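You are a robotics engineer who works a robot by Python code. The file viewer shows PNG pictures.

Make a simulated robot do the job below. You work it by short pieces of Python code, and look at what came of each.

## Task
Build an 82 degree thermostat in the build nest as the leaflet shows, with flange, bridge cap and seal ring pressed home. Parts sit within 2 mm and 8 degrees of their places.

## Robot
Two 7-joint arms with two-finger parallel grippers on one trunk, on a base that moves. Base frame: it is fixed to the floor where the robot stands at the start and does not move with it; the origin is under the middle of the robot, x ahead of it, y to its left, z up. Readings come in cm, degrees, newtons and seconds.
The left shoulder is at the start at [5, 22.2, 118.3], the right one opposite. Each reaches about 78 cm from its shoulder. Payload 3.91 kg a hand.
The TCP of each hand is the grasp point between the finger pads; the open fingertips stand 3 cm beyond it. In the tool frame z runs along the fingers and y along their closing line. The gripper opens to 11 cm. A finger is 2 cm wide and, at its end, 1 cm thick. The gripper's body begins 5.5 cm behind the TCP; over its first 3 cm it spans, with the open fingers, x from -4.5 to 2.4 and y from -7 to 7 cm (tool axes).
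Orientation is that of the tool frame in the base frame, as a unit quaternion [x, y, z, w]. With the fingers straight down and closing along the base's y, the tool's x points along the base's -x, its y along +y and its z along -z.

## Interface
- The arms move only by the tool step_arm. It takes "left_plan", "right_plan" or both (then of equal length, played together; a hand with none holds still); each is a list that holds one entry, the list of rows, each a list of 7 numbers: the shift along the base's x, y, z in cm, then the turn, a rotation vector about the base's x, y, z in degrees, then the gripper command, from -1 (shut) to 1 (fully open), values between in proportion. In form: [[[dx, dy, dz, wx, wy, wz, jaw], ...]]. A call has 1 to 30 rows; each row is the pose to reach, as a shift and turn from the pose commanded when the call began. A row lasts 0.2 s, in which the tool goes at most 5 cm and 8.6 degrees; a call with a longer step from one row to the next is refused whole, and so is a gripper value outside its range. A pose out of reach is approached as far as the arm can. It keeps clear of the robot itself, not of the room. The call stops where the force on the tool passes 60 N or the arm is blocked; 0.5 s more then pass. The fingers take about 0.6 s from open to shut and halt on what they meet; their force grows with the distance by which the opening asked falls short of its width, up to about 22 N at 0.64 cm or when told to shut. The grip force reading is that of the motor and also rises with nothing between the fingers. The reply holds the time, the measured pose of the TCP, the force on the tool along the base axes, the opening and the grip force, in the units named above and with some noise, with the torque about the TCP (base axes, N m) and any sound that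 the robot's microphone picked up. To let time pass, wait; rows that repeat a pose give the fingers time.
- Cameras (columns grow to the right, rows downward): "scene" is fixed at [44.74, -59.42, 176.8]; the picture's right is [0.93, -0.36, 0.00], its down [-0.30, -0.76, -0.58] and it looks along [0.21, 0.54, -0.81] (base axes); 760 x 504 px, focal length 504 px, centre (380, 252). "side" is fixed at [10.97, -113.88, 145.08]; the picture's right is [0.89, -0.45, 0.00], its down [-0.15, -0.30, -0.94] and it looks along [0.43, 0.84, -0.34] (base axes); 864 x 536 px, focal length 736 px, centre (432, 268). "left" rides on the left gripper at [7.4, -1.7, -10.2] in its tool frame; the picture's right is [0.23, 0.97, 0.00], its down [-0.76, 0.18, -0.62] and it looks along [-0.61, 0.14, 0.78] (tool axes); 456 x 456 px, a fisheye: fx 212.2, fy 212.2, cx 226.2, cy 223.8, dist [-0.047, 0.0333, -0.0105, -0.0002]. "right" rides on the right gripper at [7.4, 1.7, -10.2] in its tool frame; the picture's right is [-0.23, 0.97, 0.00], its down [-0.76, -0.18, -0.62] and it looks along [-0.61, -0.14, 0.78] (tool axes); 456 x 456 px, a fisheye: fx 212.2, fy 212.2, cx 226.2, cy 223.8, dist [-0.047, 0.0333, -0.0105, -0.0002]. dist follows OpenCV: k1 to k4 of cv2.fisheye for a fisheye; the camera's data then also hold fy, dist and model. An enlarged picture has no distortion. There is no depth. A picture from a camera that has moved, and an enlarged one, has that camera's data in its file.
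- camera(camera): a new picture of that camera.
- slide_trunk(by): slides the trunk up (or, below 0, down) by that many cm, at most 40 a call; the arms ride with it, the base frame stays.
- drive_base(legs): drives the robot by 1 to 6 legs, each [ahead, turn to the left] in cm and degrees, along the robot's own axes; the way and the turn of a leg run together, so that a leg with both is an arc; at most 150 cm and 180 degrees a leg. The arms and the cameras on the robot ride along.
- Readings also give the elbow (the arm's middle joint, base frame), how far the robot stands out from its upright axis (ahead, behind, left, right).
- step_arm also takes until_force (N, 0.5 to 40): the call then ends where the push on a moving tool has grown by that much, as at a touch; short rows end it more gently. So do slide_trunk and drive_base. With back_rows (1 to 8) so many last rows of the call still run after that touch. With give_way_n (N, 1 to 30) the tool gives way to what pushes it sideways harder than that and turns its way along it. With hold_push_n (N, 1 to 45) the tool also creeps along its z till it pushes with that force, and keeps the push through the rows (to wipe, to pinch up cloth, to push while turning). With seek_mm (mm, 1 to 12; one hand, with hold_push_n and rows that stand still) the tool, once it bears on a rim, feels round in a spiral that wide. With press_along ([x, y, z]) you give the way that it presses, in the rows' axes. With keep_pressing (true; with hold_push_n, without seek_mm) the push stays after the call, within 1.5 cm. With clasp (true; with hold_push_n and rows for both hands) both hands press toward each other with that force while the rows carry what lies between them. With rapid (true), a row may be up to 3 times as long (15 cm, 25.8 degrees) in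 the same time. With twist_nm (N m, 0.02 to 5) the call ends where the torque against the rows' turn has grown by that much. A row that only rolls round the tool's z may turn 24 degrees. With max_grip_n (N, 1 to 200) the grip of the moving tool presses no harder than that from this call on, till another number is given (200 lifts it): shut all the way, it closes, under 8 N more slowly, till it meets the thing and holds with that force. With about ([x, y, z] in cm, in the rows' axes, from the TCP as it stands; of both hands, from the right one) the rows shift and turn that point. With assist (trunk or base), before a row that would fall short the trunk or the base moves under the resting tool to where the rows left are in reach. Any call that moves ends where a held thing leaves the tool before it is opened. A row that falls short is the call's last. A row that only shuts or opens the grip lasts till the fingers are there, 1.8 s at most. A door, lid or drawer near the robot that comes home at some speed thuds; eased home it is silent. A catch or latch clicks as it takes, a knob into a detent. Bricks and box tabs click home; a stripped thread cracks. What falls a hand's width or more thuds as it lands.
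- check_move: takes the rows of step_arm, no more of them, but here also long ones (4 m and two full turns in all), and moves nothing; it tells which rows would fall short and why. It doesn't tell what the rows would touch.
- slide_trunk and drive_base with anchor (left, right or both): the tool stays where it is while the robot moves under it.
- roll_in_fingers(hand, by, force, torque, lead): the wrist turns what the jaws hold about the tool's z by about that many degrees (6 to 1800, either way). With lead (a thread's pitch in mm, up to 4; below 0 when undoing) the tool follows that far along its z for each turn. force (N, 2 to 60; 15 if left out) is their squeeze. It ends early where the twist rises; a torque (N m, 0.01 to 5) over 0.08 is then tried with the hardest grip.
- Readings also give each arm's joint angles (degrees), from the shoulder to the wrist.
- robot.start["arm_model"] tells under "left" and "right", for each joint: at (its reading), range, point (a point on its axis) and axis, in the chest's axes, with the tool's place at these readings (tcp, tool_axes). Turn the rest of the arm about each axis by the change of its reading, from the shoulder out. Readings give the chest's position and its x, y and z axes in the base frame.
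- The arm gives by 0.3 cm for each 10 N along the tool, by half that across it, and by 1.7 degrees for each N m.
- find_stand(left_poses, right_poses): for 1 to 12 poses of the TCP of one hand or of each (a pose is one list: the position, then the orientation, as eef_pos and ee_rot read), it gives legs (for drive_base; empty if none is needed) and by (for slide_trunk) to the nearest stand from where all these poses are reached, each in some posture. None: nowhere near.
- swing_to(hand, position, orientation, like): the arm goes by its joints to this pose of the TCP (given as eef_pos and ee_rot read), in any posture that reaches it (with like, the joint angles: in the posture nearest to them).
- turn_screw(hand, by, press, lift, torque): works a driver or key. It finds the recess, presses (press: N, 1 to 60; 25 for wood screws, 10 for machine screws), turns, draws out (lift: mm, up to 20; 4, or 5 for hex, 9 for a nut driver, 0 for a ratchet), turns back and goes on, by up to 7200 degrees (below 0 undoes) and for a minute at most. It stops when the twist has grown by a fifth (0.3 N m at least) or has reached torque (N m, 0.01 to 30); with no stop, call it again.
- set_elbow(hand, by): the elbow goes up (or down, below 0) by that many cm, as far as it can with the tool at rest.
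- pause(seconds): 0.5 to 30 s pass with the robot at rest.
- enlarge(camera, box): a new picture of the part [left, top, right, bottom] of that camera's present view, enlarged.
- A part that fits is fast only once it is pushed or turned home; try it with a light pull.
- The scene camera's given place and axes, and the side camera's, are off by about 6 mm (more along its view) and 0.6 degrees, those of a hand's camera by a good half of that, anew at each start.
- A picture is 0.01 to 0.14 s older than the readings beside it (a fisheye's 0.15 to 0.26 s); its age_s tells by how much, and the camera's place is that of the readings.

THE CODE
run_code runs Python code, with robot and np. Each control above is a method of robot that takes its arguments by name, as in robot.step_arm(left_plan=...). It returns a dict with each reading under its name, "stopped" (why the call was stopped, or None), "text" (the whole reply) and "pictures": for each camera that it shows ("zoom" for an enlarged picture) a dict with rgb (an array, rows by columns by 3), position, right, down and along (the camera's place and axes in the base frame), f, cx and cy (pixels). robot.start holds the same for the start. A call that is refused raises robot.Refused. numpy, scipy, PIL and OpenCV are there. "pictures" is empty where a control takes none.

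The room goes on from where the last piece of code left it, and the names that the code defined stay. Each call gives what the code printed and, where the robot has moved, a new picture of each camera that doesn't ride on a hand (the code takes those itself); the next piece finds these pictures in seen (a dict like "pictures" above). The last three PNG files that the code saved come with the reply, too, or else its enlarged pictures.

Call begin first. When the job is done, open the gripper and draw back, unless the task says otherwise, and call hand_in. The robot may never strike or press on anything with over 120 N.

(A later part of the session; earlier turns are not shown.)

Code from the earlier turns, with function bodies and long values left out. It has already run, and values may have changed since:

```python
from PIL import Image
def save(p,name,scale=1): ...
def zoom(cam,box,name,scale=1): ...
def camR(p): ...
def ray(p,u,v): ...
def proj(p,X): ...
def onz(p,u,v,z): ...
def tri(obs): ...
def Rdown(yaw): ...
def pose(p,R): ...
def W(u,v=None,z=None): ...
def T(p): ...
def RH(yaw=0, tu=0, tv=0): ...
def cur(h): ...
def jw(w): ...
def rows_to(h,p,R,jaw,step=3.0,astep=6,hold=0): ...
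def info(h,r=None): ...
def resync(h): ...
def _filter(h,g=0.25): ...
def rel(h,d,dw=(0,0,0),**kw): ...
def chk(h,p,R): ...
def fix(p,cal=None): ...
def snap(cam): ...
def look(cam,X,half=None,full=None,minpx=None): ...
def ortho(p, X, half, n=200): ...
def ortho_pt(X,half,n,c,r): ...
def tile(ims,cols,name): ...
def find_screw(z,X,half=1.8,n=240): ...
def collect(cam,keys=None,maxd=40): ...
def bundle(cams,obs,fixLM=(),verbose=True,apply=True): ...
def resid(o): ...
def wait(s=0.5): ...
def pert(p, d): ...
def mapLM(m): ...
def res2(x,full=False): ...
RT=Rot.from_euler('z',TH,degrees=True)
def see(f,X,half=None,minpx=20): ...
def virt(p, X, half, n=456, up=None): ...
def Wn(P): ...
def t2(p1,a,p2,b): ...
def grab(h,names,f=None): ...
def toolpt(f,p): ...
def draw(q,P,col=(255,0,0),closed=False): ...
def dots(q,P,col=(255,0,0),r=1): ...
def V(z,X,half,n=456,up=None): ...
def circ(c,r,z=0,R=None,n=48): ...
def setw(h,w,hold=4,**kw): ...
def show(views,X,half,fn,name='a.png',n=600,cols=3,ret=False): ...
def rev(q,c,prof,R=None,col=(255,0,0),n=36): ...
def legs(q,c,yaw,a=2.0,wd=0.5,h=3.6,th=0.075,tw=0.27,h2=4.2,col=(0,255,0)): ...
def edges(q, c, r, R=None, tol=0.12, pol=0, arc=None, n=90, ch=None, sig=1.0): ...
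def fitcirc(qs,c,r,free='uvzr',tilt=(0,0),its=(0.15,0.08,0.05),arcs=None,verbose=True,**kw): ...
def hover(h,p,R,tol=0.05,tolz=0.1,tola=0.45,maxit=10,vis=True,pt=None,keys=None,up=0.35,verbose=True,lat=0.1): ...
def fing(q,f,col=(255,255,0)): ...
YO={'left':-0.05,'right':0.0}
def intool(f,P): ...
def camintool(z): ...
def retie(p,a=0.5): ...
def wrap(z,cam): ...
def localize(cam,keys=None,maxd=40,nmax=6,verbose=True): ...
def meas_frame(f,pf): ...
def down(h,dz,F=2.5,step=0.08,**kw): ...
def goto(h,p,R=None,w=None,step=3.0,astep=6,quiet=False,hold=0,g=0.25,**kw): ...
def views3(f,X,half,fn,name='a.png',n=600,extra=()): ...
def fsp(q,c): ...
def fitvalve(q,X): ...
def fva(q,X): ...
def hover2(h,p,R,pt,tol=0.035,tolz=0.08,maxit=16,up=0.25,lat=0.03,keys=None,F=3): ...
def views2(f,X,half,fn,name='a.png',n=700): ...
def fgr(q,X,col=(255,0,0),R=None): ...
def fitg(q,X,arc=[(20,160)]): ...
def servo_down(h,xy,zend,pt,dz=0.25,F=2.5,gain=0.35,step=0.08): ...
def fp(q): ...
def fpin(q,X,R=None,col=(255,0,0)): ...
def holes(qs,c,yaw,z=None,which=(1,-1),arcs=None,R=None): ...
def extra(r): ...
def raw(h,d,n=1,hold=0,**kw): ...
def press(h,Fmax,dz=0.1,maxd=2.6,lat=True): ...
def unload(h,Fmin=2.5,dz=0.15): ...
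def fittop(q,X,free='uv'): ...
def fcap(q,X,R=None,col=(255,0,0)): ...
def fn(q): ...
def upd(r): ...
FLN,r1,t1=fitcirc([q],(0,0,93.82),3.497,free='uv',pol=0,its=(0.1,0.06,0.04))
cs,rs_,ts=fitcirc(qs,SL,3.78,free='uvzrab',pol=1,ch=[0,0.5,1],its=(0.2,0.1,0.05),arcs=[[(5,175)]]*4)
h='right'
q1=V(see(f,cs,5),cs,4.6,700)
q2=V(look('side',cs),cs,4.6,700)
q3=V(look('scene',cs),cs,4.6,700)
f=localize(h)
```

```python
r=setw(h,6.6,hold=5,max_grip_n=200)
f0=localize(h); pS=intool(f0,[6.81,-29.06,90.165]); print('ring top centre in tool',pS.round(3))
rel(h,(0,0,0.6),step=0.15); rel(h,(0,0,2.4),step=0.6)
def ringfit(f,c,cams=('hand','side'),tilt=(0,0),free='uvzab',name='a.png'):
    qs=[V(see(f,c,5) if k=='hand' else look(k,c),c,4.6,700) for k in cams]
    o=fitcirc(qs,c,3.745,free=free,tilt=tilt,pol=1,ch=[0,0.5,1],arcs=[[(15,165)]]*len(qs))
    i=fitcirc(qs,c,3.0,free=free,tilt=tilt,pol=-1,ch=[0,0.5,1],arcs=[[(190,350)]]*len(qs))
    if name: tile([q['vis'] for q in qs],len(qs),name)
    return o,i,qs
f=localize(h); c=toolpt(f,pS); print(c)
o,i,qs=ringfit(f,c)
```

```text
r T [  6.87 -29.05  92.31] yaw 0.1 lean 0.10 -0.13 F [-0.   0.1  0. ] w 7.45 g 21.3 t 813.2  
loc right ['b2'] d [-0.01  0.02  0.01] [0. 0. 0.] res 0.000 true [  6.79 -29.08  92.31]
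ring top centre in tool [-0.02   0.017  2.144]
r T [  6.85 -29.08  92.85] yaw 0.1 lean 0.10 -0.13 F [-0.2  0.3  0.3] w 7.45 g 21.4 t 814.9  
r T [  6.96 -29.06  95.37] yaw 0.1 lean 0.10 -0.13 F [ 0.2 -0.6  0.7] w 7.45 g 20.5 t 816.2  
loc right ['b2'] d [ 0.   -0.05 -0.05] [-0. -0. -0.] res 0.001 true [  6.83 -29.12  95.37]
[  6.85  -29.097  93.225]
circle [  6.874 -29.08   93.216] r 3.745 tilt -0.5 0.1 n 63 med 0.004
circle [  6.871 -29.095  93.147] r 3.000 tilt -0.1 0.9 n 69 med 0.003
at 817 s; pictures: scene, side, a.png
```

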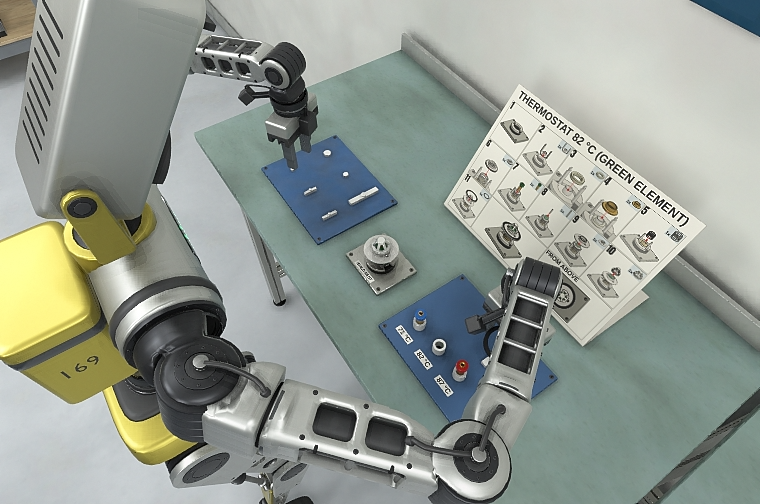

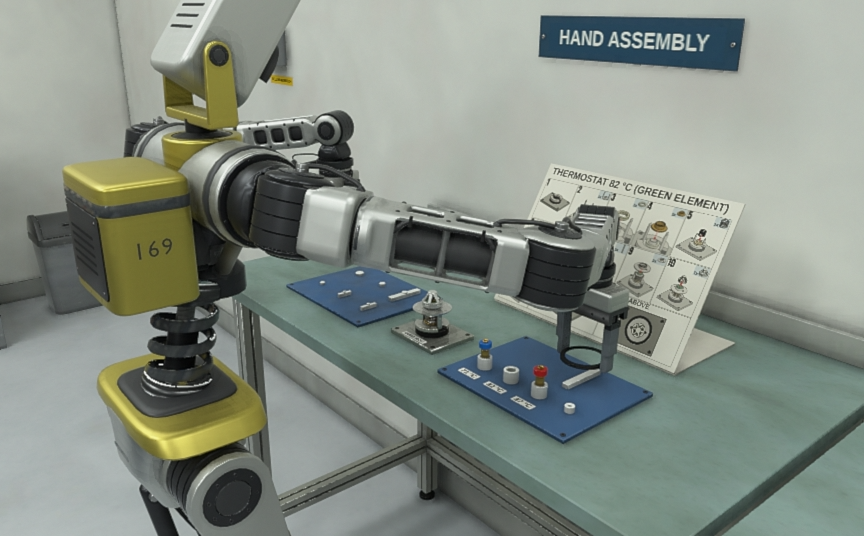

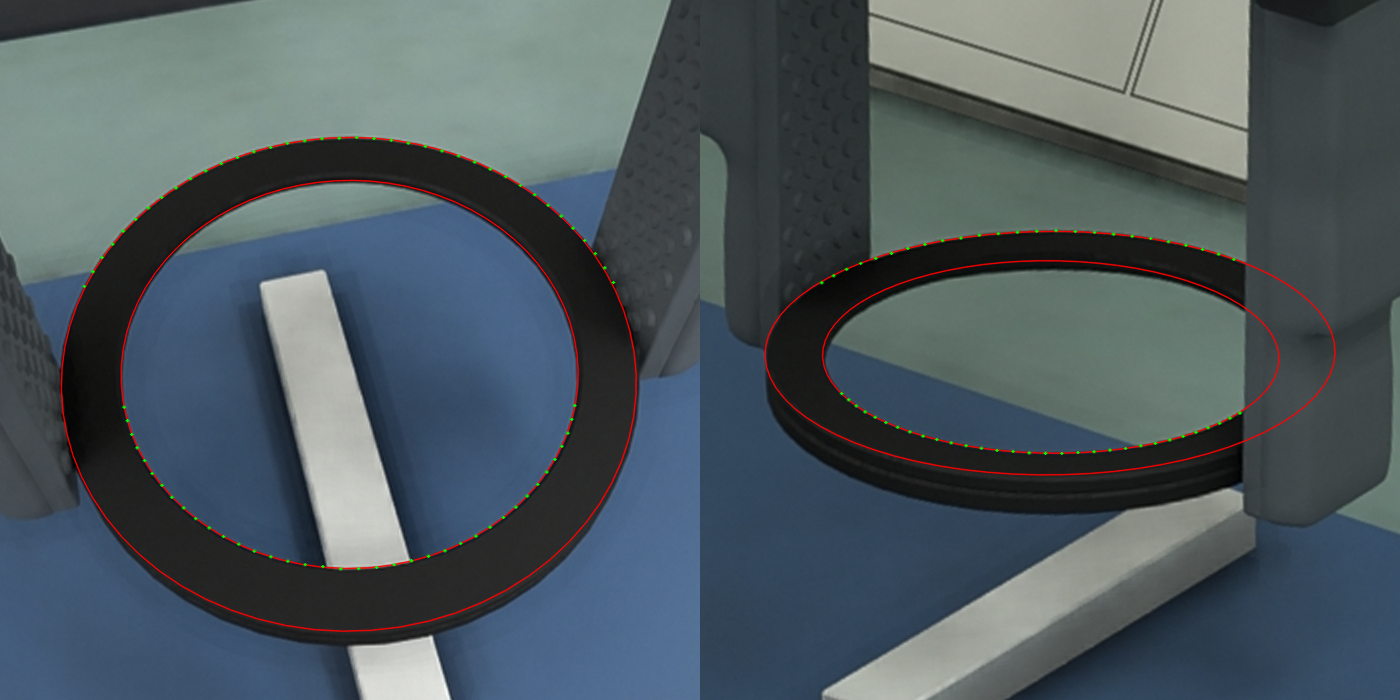

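```python
pS=intool(f,[6.872,-29.088,93.2]); print(pS.round(3))
goto(h,[6.8,-29,101.2],RH(0),step=1.2)
goto(h,[0.04,0,101.2],RH(0),step=1.8)
f=hover(h,[FLN[0],FLN[1],98.2],RH(0),pt=pS,tol=0.08,tolz=0.15)
c=toolpt(f,pS); print(c)
o,i,qs=ringfit(f,c,cams=('hand','side','scene'),name=None)
tile([q['vis'][50:650,50:650] for q in qs],3,'a.png')
```

```text
[-0.042  0.027  2.169]
r T [  6.87 -29.01 101.24] yaw 0.1 lean 0.10 -0.13 F [ 0.1 -0.6 -0.4] w 7.45 g 21.3 t 818.0  
r T [ -0.01  -0.12 101.25] yaw 0.1 lean 0.10 -0.13 F [ 0.4 -0.8 -0.5] w 7.45 g 20.9 t 821.8  
hover right tries 2 err [-0.026  0.041 -0.032] rot [0.21 0.05 0.1 ] d [-0.   -0.02  0.04]
r T [  0.05   0.01 100.23] yaw 0.1 lean 0.10 -0.13 F [-0.1 -0.5  0.3] w 7.45 g 21.5 t 824.8  
[ 0.014  0.032 98.168]
circle [-0.054  0.035 98.242] r 3.745 tilt 0.0 -0.2 n 74 med 0.003
circle [-0.01   0.022 98.2  ] r 3.000 tilt -0.5 0.4 n 86 med 0.005
at 825 s; pictures: scene, side, a.png
```

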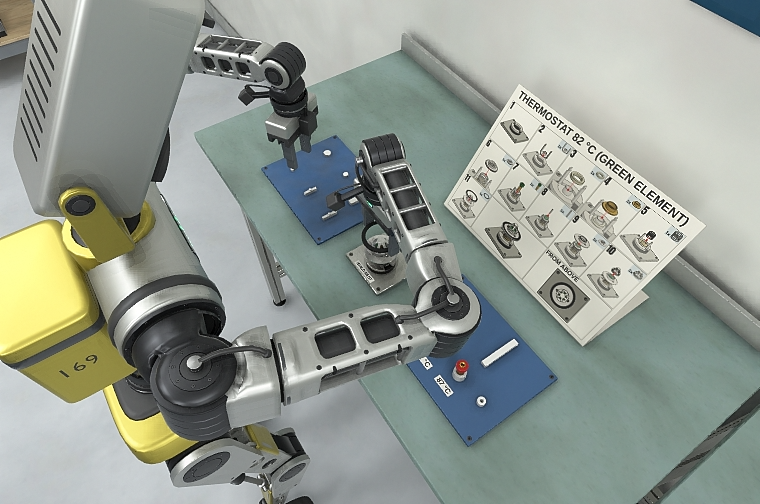

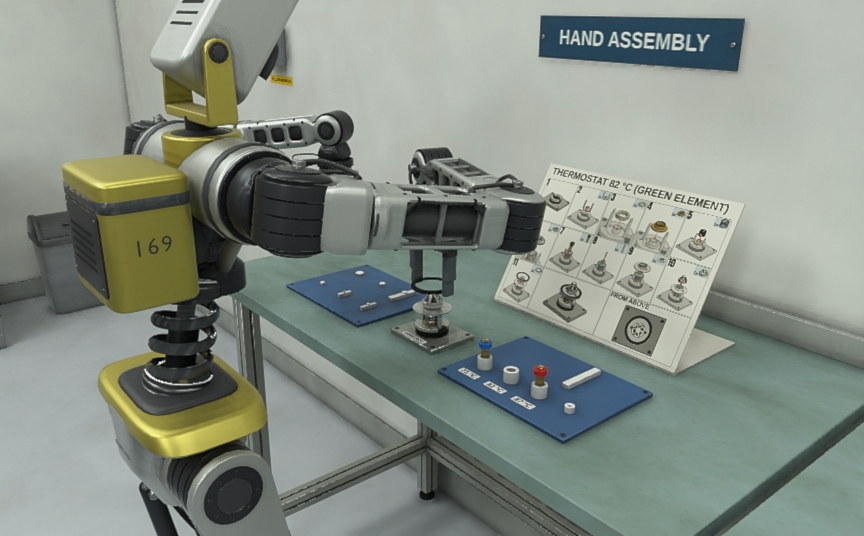

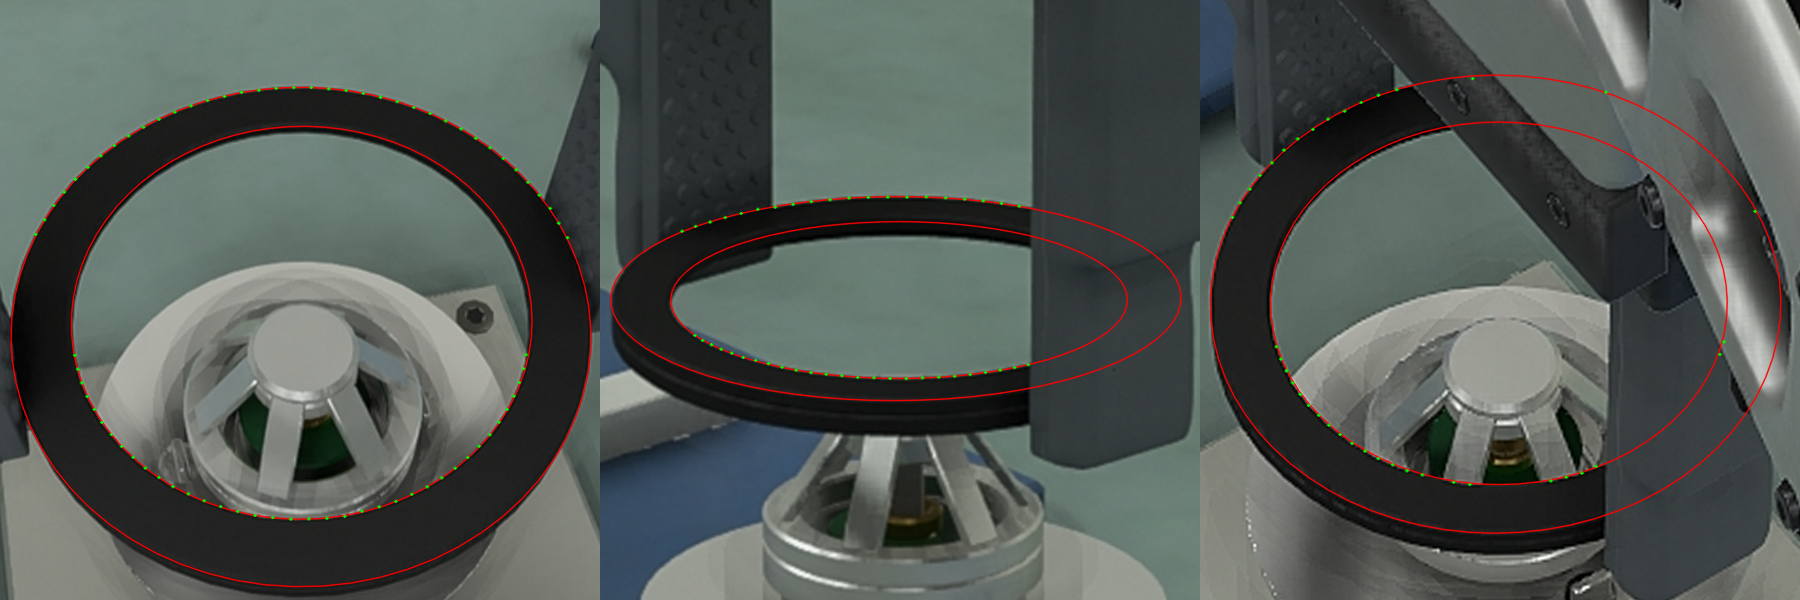

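```python
pS=intool(f,[-0.01,0.028,98.205]); print(pS.round(3))
rel(h,(0,0,-2.8),step=0.3,until_force=3)
f=hover(h,[FLN[0],FLN[1],95.25],RH(0),pt=pS,tol=0.05,tolz=0.1,tola=0.35,lat=0.05)
c=toolpt(f,pS); print(c)
qs=[V(see(f,[0,0,94.5],5.2),[0,0,94.5],4.6,800),V(look('side',c),[0,0,94.5],4.6,800),V(look('scene',c),[0,0,94.5],4.6,800)]
o=fitcirc(qs,c,3.745,free='uvz',pol=1,ch=[0,0.5,1],arcs=[[(15,165)]]*3)
i=fitcirc(qs,c,3.0,free='uvz',pol=-1,ch=[0,0.5,1],arcs=[[(190,350)]]*3)
for q in qs: rev(q,FLN,[(3.497,0),(3.497,-0.2)],col=(0,255,255))
tile([q['vis'] for q in qs[:2]],2,'a.png')
```

```text
[-0.018  0.022  2.133]
r T [ 0.05  0.07 97.55] yaw 0.1 lean 0.10 -0.13 F [ 0.2  0.2 -0.1] w 7.45 g 21.3 t 827.2  
hover right tries 4 err [-0.04   0.008  0.011] rot [0.09 0.02 0.11] d [-0.02 -0.01 -0.06]
r T [ 0.06 -0.04 97.43] yaw 0.1 lean -0.02 -0.23 F [0.  0.  0.1] w 7.45 g 21.4 t 833.9  
[ 0.     0.    95.261]
circle [-0.018  0.    95.291] r 3.745 tilt 0.0 0.0 n 73 med 0.004
circle [ 0.004  0.001 95.28 ] r 3.000 tilt 0.0 0.0 n 87 med 0.005
at 834 s; pictures: scene, side, a.png
```

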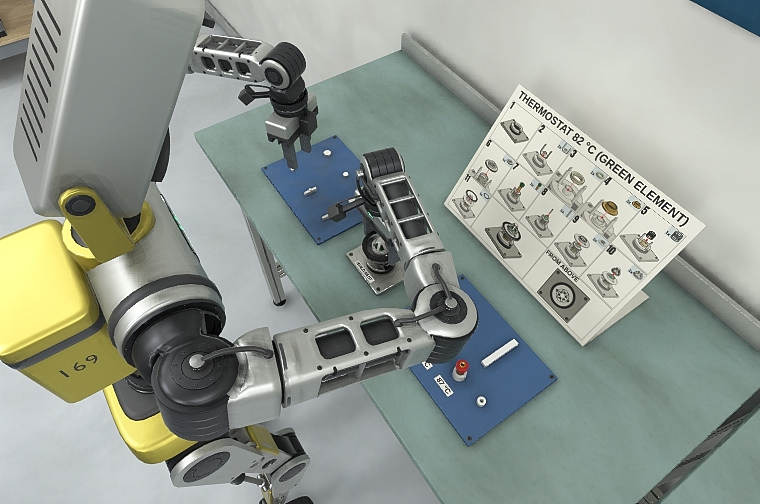

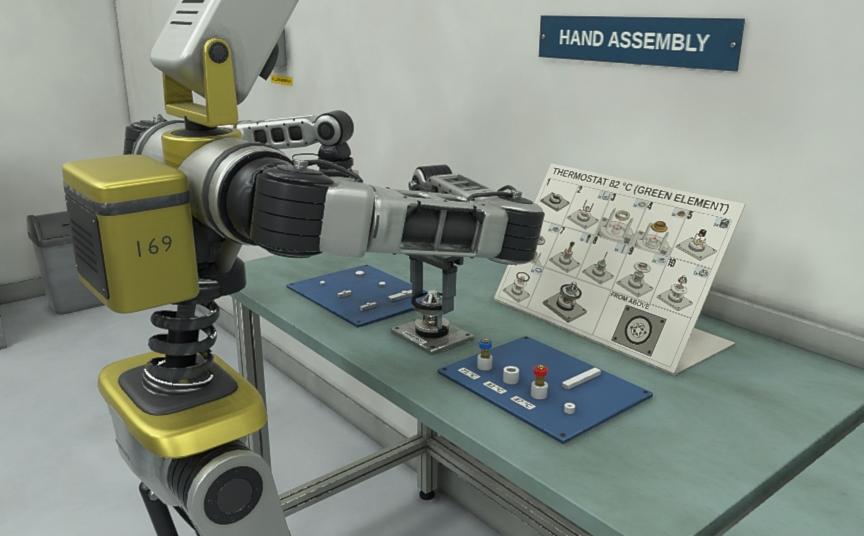

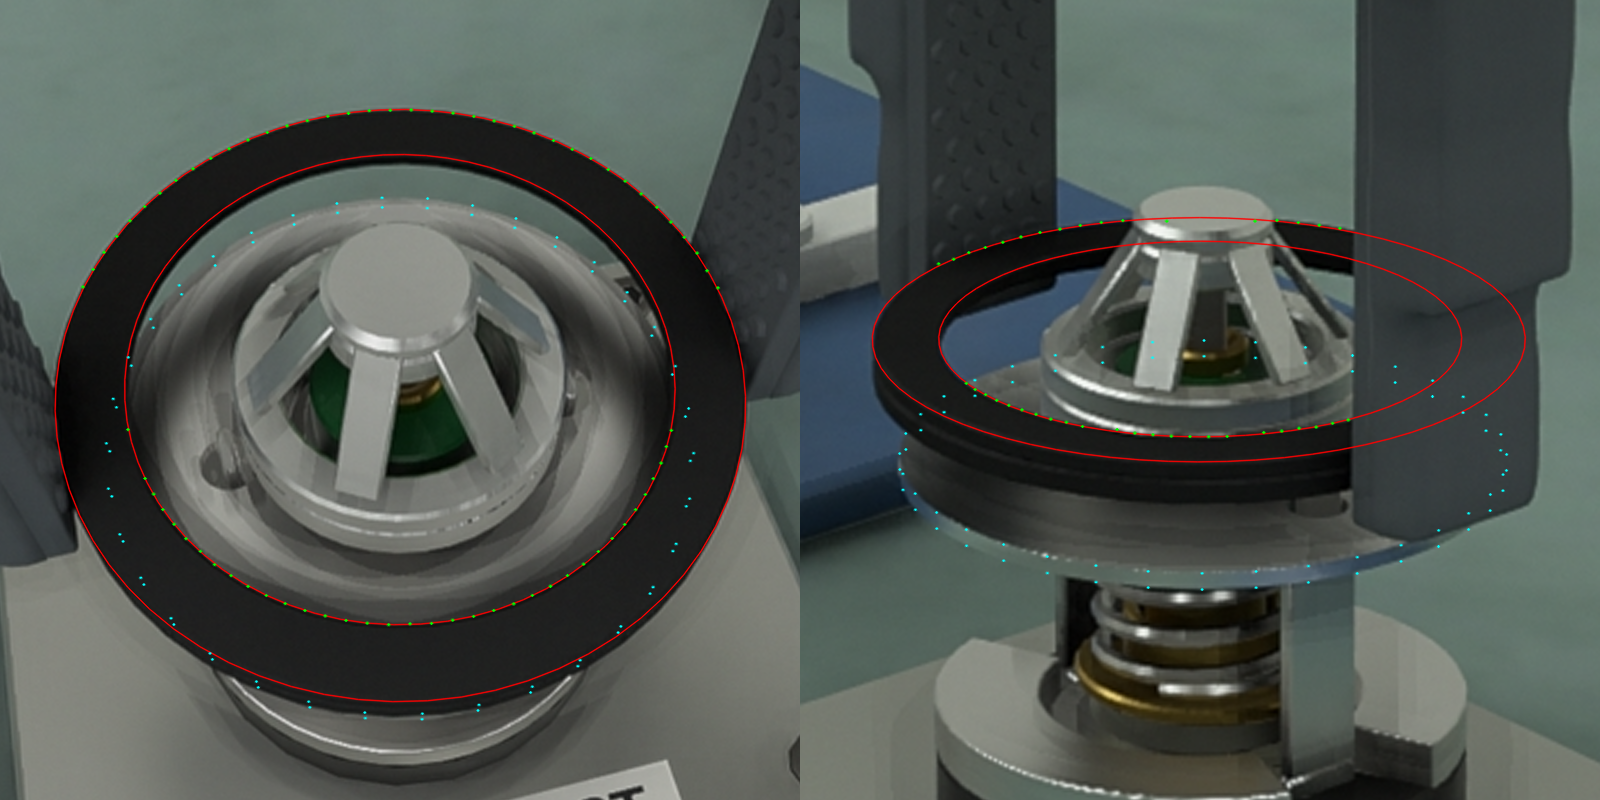

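```python
TG=np.array([0.02,-0.003])
f,st=servo_down(h,TG,94.5,pS,dz=0.25,F=2.5)
f=hover2(h,[*TG,94.47],None,pS,tol=0.03,tolz=0.07,maxit=14)
c=toolpt(f,pS); print(c)
qs=[V(see(f,[0,0,94.3],5.2),[0,0,94.3],4.6,800),V(look('side',c),[0,0,94.3],4.6,800),V(look('scene',c),[0,0,94.3],4.6,800)]
o=fitcirc(qs,c,3.745,free='uvz',pol=1,ch=[0,0.5,1],arcs=[[(15,165)]]*3)
i=fitcirc(qs,c,3.0,free='uvz',pol=-1,ch=[0,0.5,1],arcs=[[(190,350)]]*3)
for q in qs: rev(q,FLN,[(3.497,0),(3.497,-0.2)],col=(0,255,255))
tile([q['vis'] for q in qs[:2]],2,'a.png')
```

```text
[ 0.038 -0.017 94.996] F [ 0.3  0.  -0. ] n 3  []
    [ 0.05  -0.016 94.789] F [-0.2 -0.1  0.2] n 3  []
    [ 0.044 -0.02  94.486] F [-0.3  0.1 -0. ] n 3  []
hover2 tries 3 err [-0.014  0.02   0.036] n 3
r T [ 0.04  0.07 96.66] yaw 0.1 lean -0.02 -0.23 F [-0.   0.3  0. ] w 7.45 g 21.5 t 844.4  
[ 0.006  0.017 94.506]
circle [-0.018  0.02  94.54 ] r 3.745 tilt 0.0 0.0 n 71 med 0.004
circle [ 0.008  0.015 94.528] r 3.000 tilt 0.0 0.0 n 78 med 0.007
at 844 s; pictures: scene, side, a.png
```

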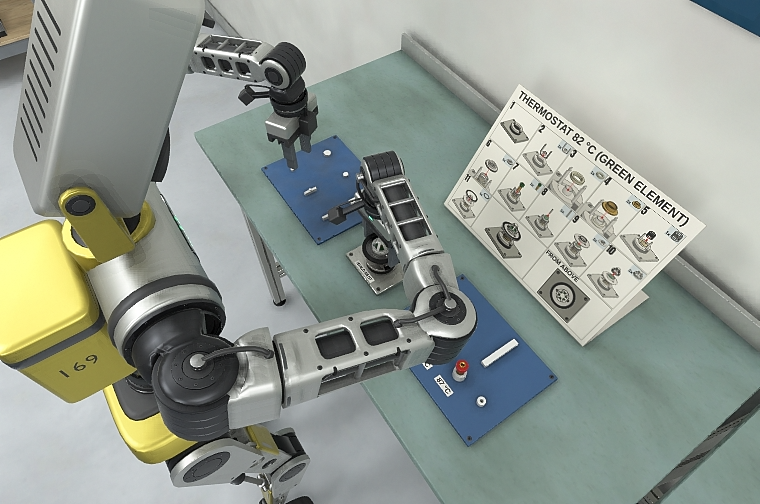

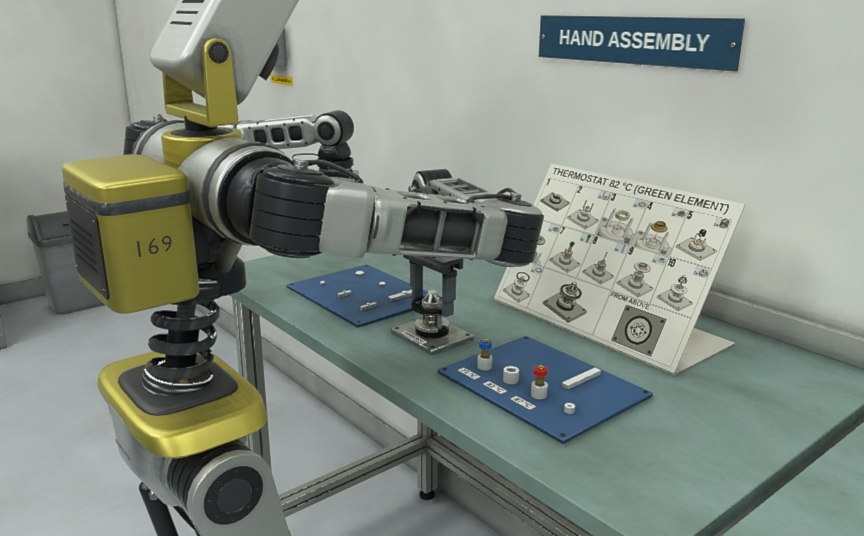

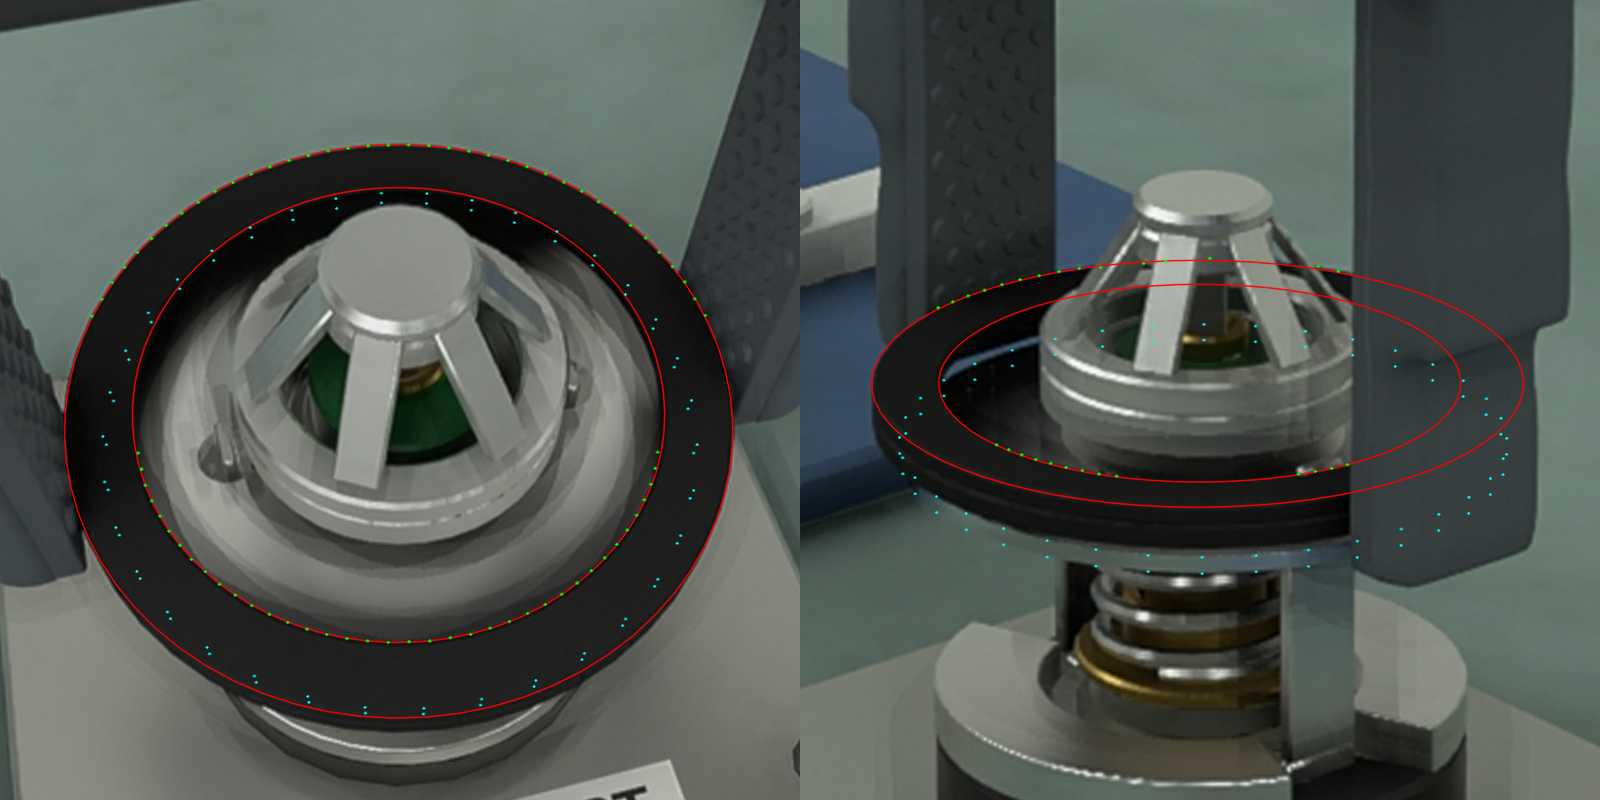

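```python
f,st=servo_down(h,TG,94.0,pS,dz=0.12,F=2.5,step=0.06)
c=toolpt(f,pS); print(c); info(h)
qs=[V(see(f,[0,0,94.0],5.2),[0,0,94.0],4.6,800),V(look('side',c),[0,0,94.0],4.6,800),V(look('scene',c),[0,0,94.0],4.6,800)]
o=fitcirc(qs,c,3.745,free='uvzab',pol=1,ch=[0,0.5,1],arcs=[[(15,165)]]*3)
for q in qs: rev(q,FLN,[(3.497,0),(3.497,-0.2)],col=(0,255,255))
tile([q['vis'] for q in qs[:2]],2,'a.png')
```

```text
[ 0.022  0.008 94.301] F [-0.3 -0.3 -0.2] n 3  []
    [ 0.064 -0.073 94.265] F [-0.1  0.4  0.7] n 3  []
    [ 0.043 -0.047 94.087] F [ 0.3  0.2 -0.4] n 3  []
   >>> 849.8 heard: snap
    [ 0.031 -0.002 94.024] F [ 1.6 -0.1  1.8] n 3  []
[ 0.031 -0.002 94.024]
r T [ 0.03  0.07 96.1 ] yaw 0.1 lean -0.14 -0.22 F [ 1.6 -0.1  1.8] w 7.45 g 21.4 t 850.3  
circle [ 0.015 -0.01  94.064] r 3.745 tilt 0.2 0.4 n 69 med 0.004
at 850 s; pictures: scene, side, a.png
```

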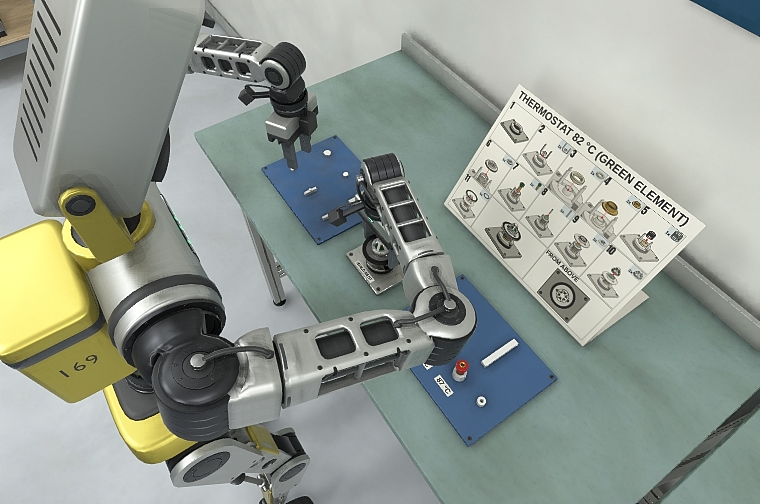

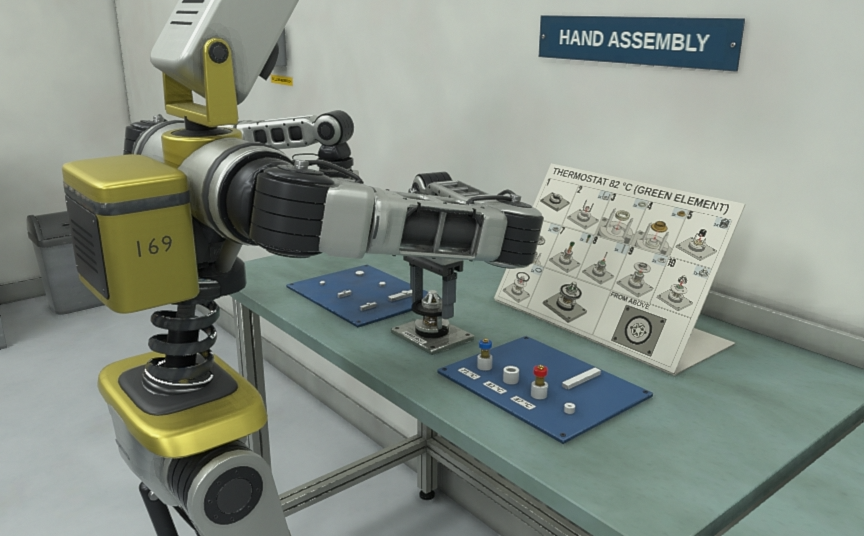

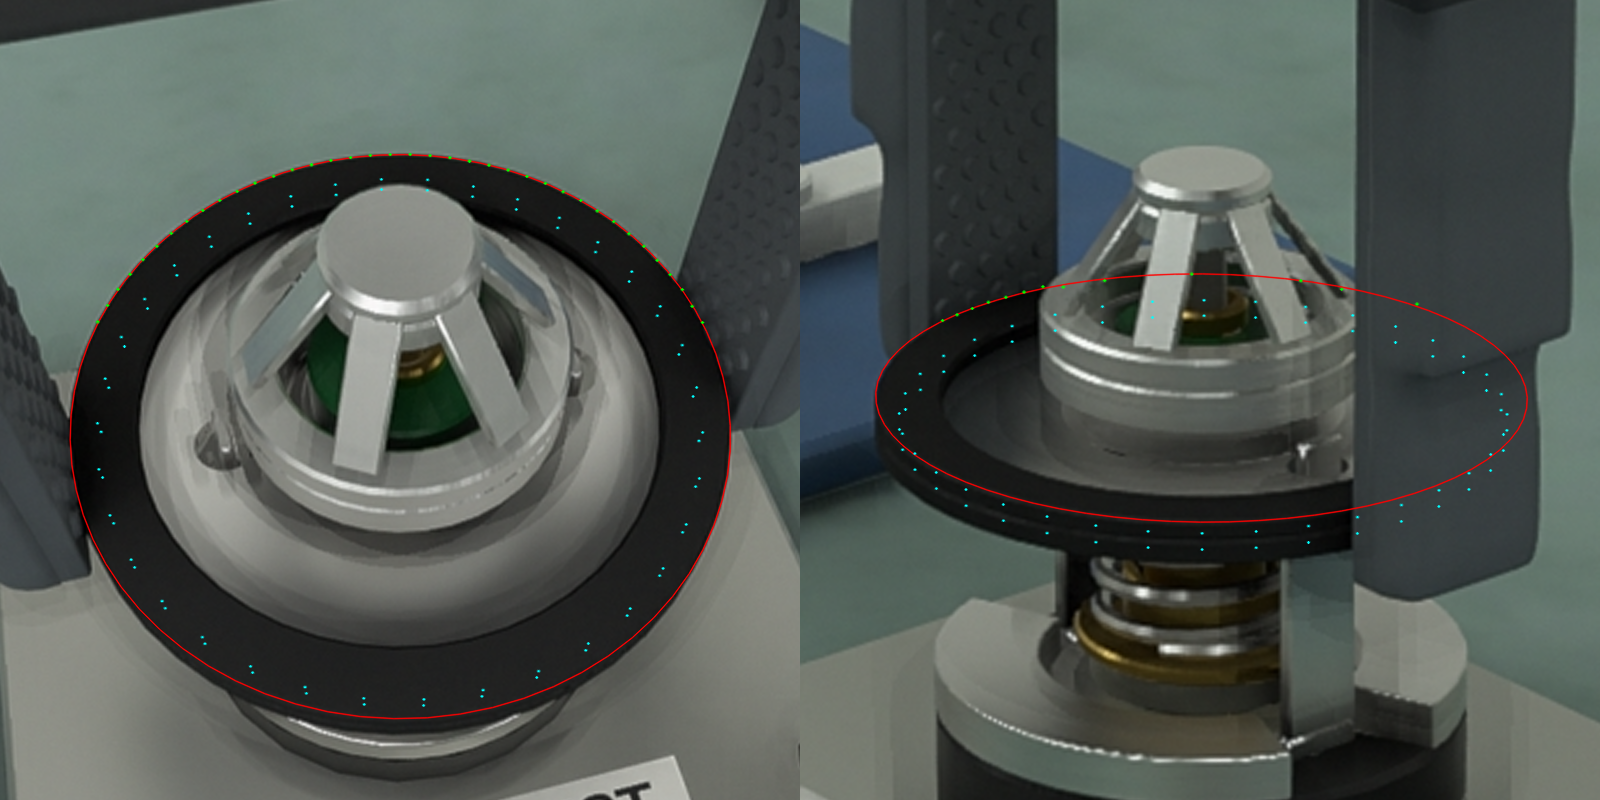

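```python
press(h,8.5,dz=0.08,maxd=1.0)
f=localize(h); c=toolpt(f,pS); print(c)
qs=[V(see(f,[0,0,94.0],5.2),[0,0,94.0],4.6,800),V(look('side',c),[0,0,94.0],4.6,800),V(look('scene',c),[0,0,94.0],4.6,800)]
o=fitcirc(qs,[0.02,0,94.04],3.745,free='uvzab',pol=1,ch=[0,0.5,1],arcs=[[(15,165)]]*3)
unload(h,Fmin=1.5,dz=0.08)
tile([q['vis'] for q in qs[:2]],2,'a.png')
```

```text
cmd -0.08 tcp [ 0.03  0.07 96.1 ] F [0.2 0.  2.4] M [ 0.01 -0.03 -0.01] w 7.45 
  cmd -0.16 tcp [ 0.03  0.07 96.1 ] F [ 0.3 -0.2  4.7] M [-0.06 -0.01  0.  ] w 7.45 
  cmd -0.24 tcp [ 0.03  0.07 96.1 ] F [ 0.7 -0.7  4.8] M [-0.05 -0.04  0.01] w 7.45 
  cmd -0.32 tcp [ 0.03  0.07 96.1 ] F [-0.4 -0.5  6.8] M [-0.02  0.02  0.03] w 7.45 
  cmd -0.40 tcp [ 0.02  0.08 96.09] F [-0.  -1.1  8.7] M [-0.01  0.02  0.03] w 7.45 
loc right ['an', 'dn', 'a2'] d [-0.01 -0.03  0.05] [-0.    0.    0.07] res 0.005 true [ 0.01 -0.02 96.16]
[ 0.026  0.005 94.023]
circle [ 0.032  0.005 94.061] r 3.745 tilt 0.0 0.7 n 67 med 0.004
unloaded 6 [ 0.065  0.03  96.196]
r T [ 0.04 -0.21 96.21] yaw 0.2 lean -0.02 -0.23 F [0.7 0.7 0.4] w 7.45 g 21.5 t 859.5
at 860 s; pictures: scene, side, a.png
```

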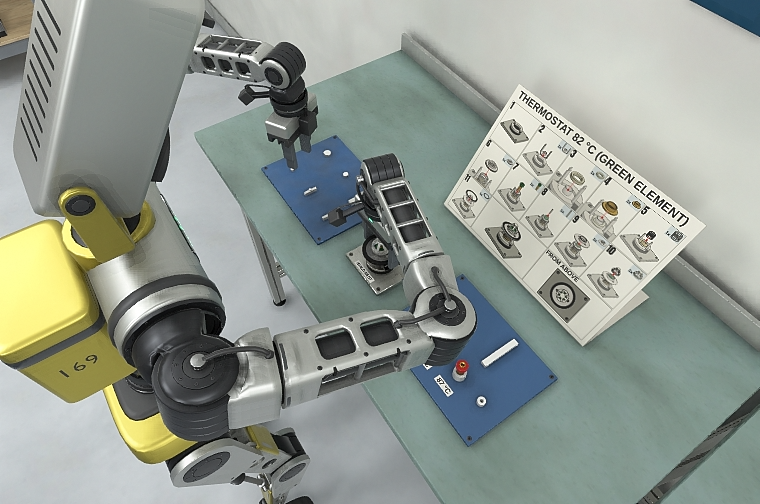

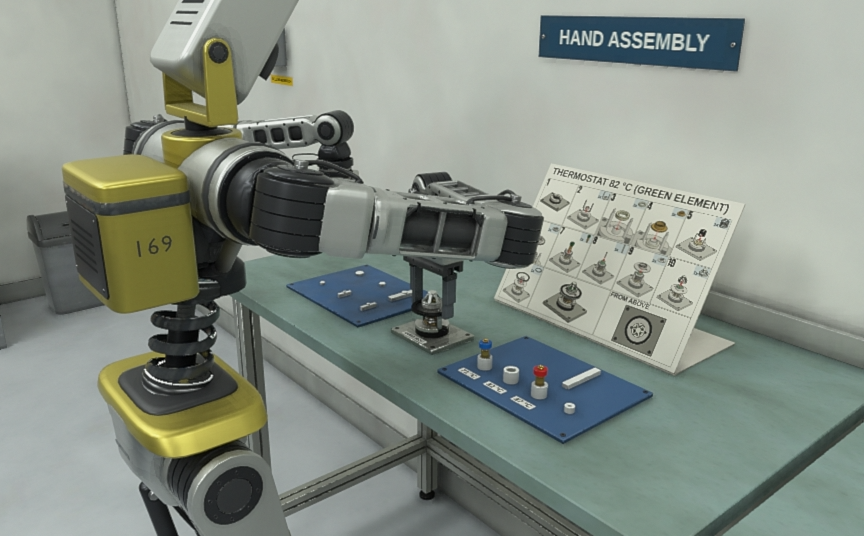

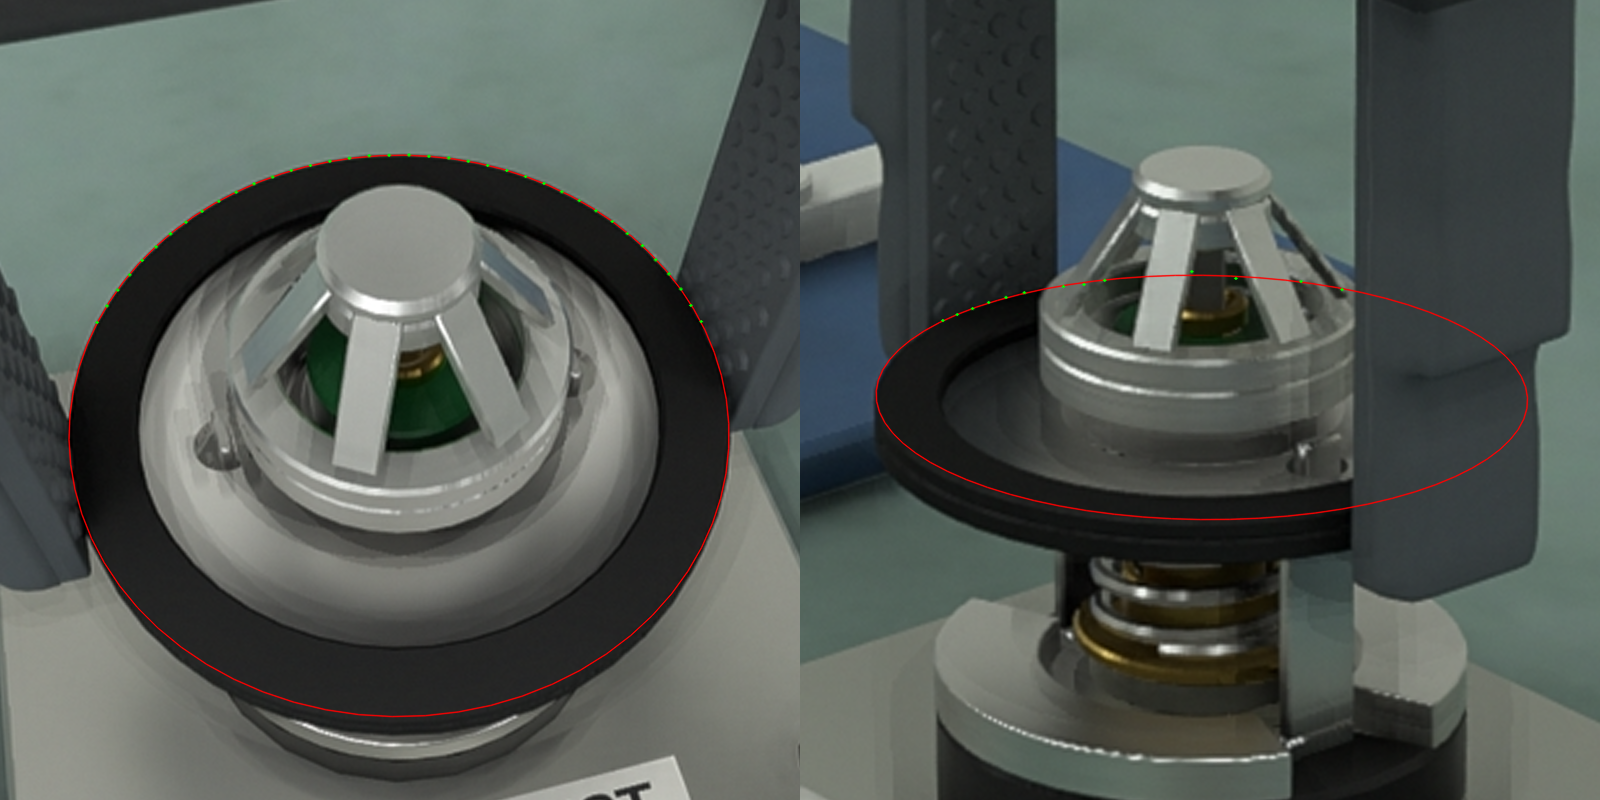

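```python
qref=qs
f=localize(h); c=toolpt(f,pS); print(c)
qs=[V(see(f,[0,0,94.0],5.2),[0,0,94.0],4.6,800),V(look('side',c),[0,0,94.0],4.6,800),V(look('scene',c),[0,0,94.0],4.6,800)]
o=fitcirc(qs,c,3.745,free='uvzab',pol=1,ch=[0,0.5,1],arcs=[[(15,165)]]*3)
tile([qref[1]['rgb'],qs[1]['rgb']],2,'a.png')
info(h)
```

```text
loc right ['an', 'dn', 'a2'] d [-0.01  0.02 -0.02] [ 0.   -0.    0.03] res 0.002 true [-0.07 -0.08 96.17]
[-0.05  -0.051 94.038]
circle [-0.03  -0.05  94.069] r 3.745 tilt 0.0 0.8 n 68 med 0.003
r T [ 0.05 -0.21 96.21] yaw 0.1 lean -0.02 -0.23 F [ 0.3  1.2 -0.1] w 7.45 g 21.7 t 860.0
at 860 s; pictures: scene, side, a.png
```

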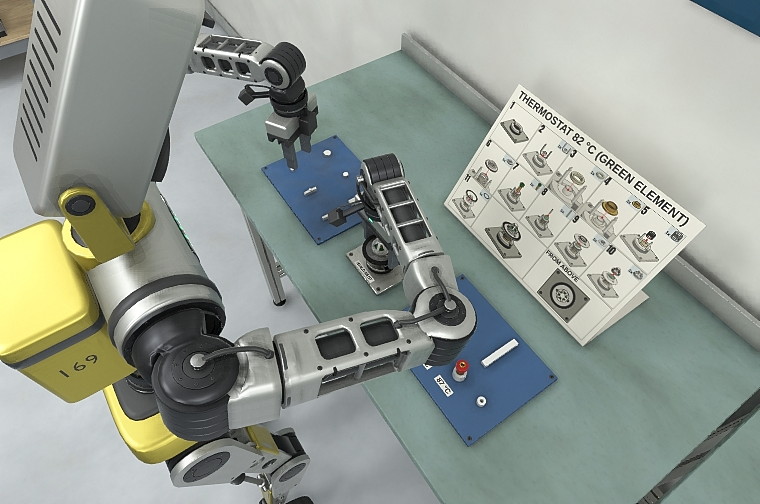

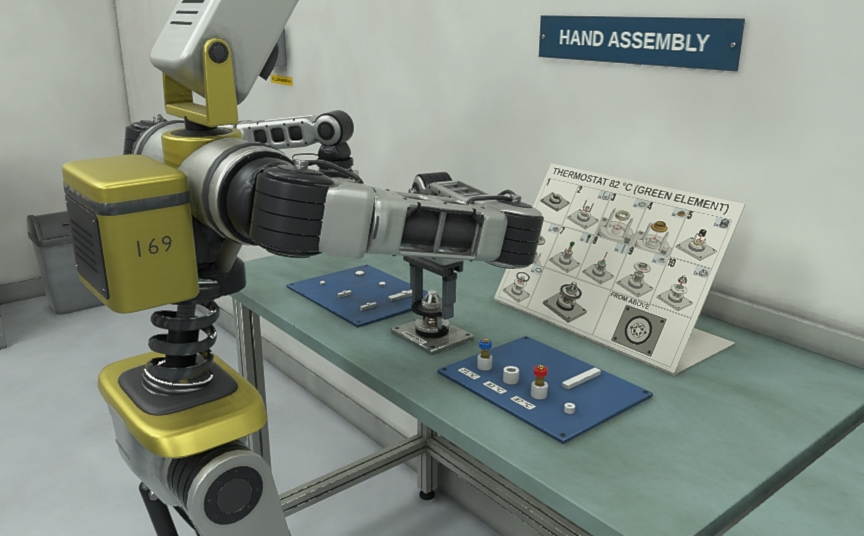

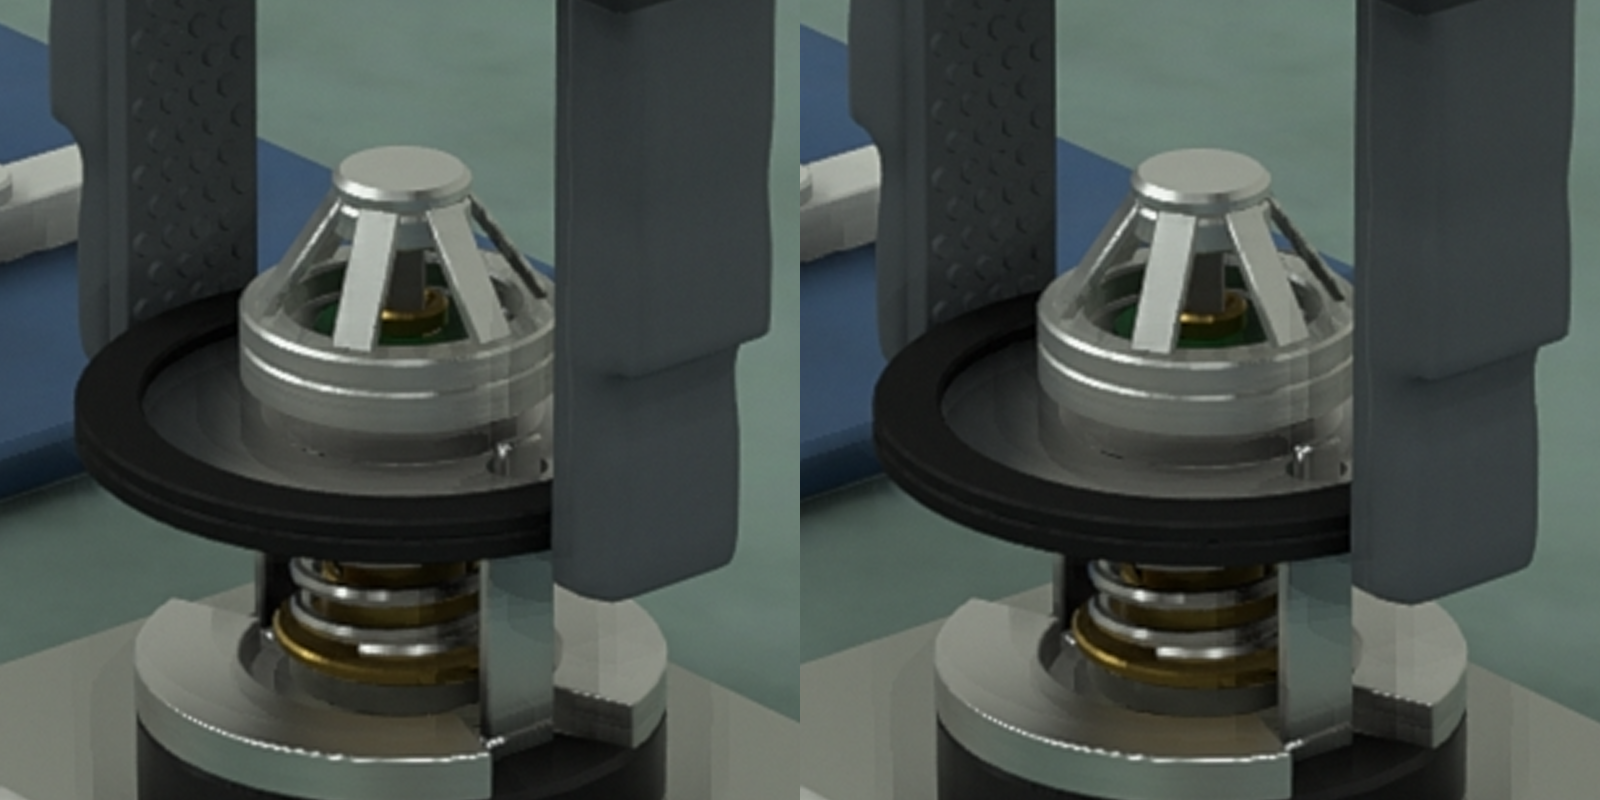

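```python
X0=np.array([0,0,93.6])
qa=V(look('side',X0),X0,4.6,800)
for k in range(3):
    r=raw(h,(0.01,0.01,0.1),n=2,hold=2); print(RT.inv().apply(r.get(h+'_mean force',r[h+'_force'])).round(2),T(cur(h)[0]).round(2))
f=localize(h); c=toolpt(f,pS); print(c)
qb=V(look('side',X0),X0,4.6,800)
A=np.concatenate([qa['rgb'],qb['rgb']],1).copy()
for y in range(100,800,50): A[y,::4]=(255,255,0)
Image.fromarray(A).save('a.png')
```

```text
[ 0.15 -0.33 -2.35] [ 0.01 -0.01 96.2 ]
[ 0.39  0.52 -2.99] [ 0.09 -0.07 96.2 ]
[ 0.51 -0.16 -2.48] [ 0.12 -0.04 96.36]
loc right ['an', 'dn', 'a2'] d [ 0.04 -0.04  0.01] [ 0.   -0.    0.03] res 0.002 true [ 0.03 -0.04 96.41]
[ 0.043 -0.012 94.282]
at 863 s; pictures: scene, side, a.png
```

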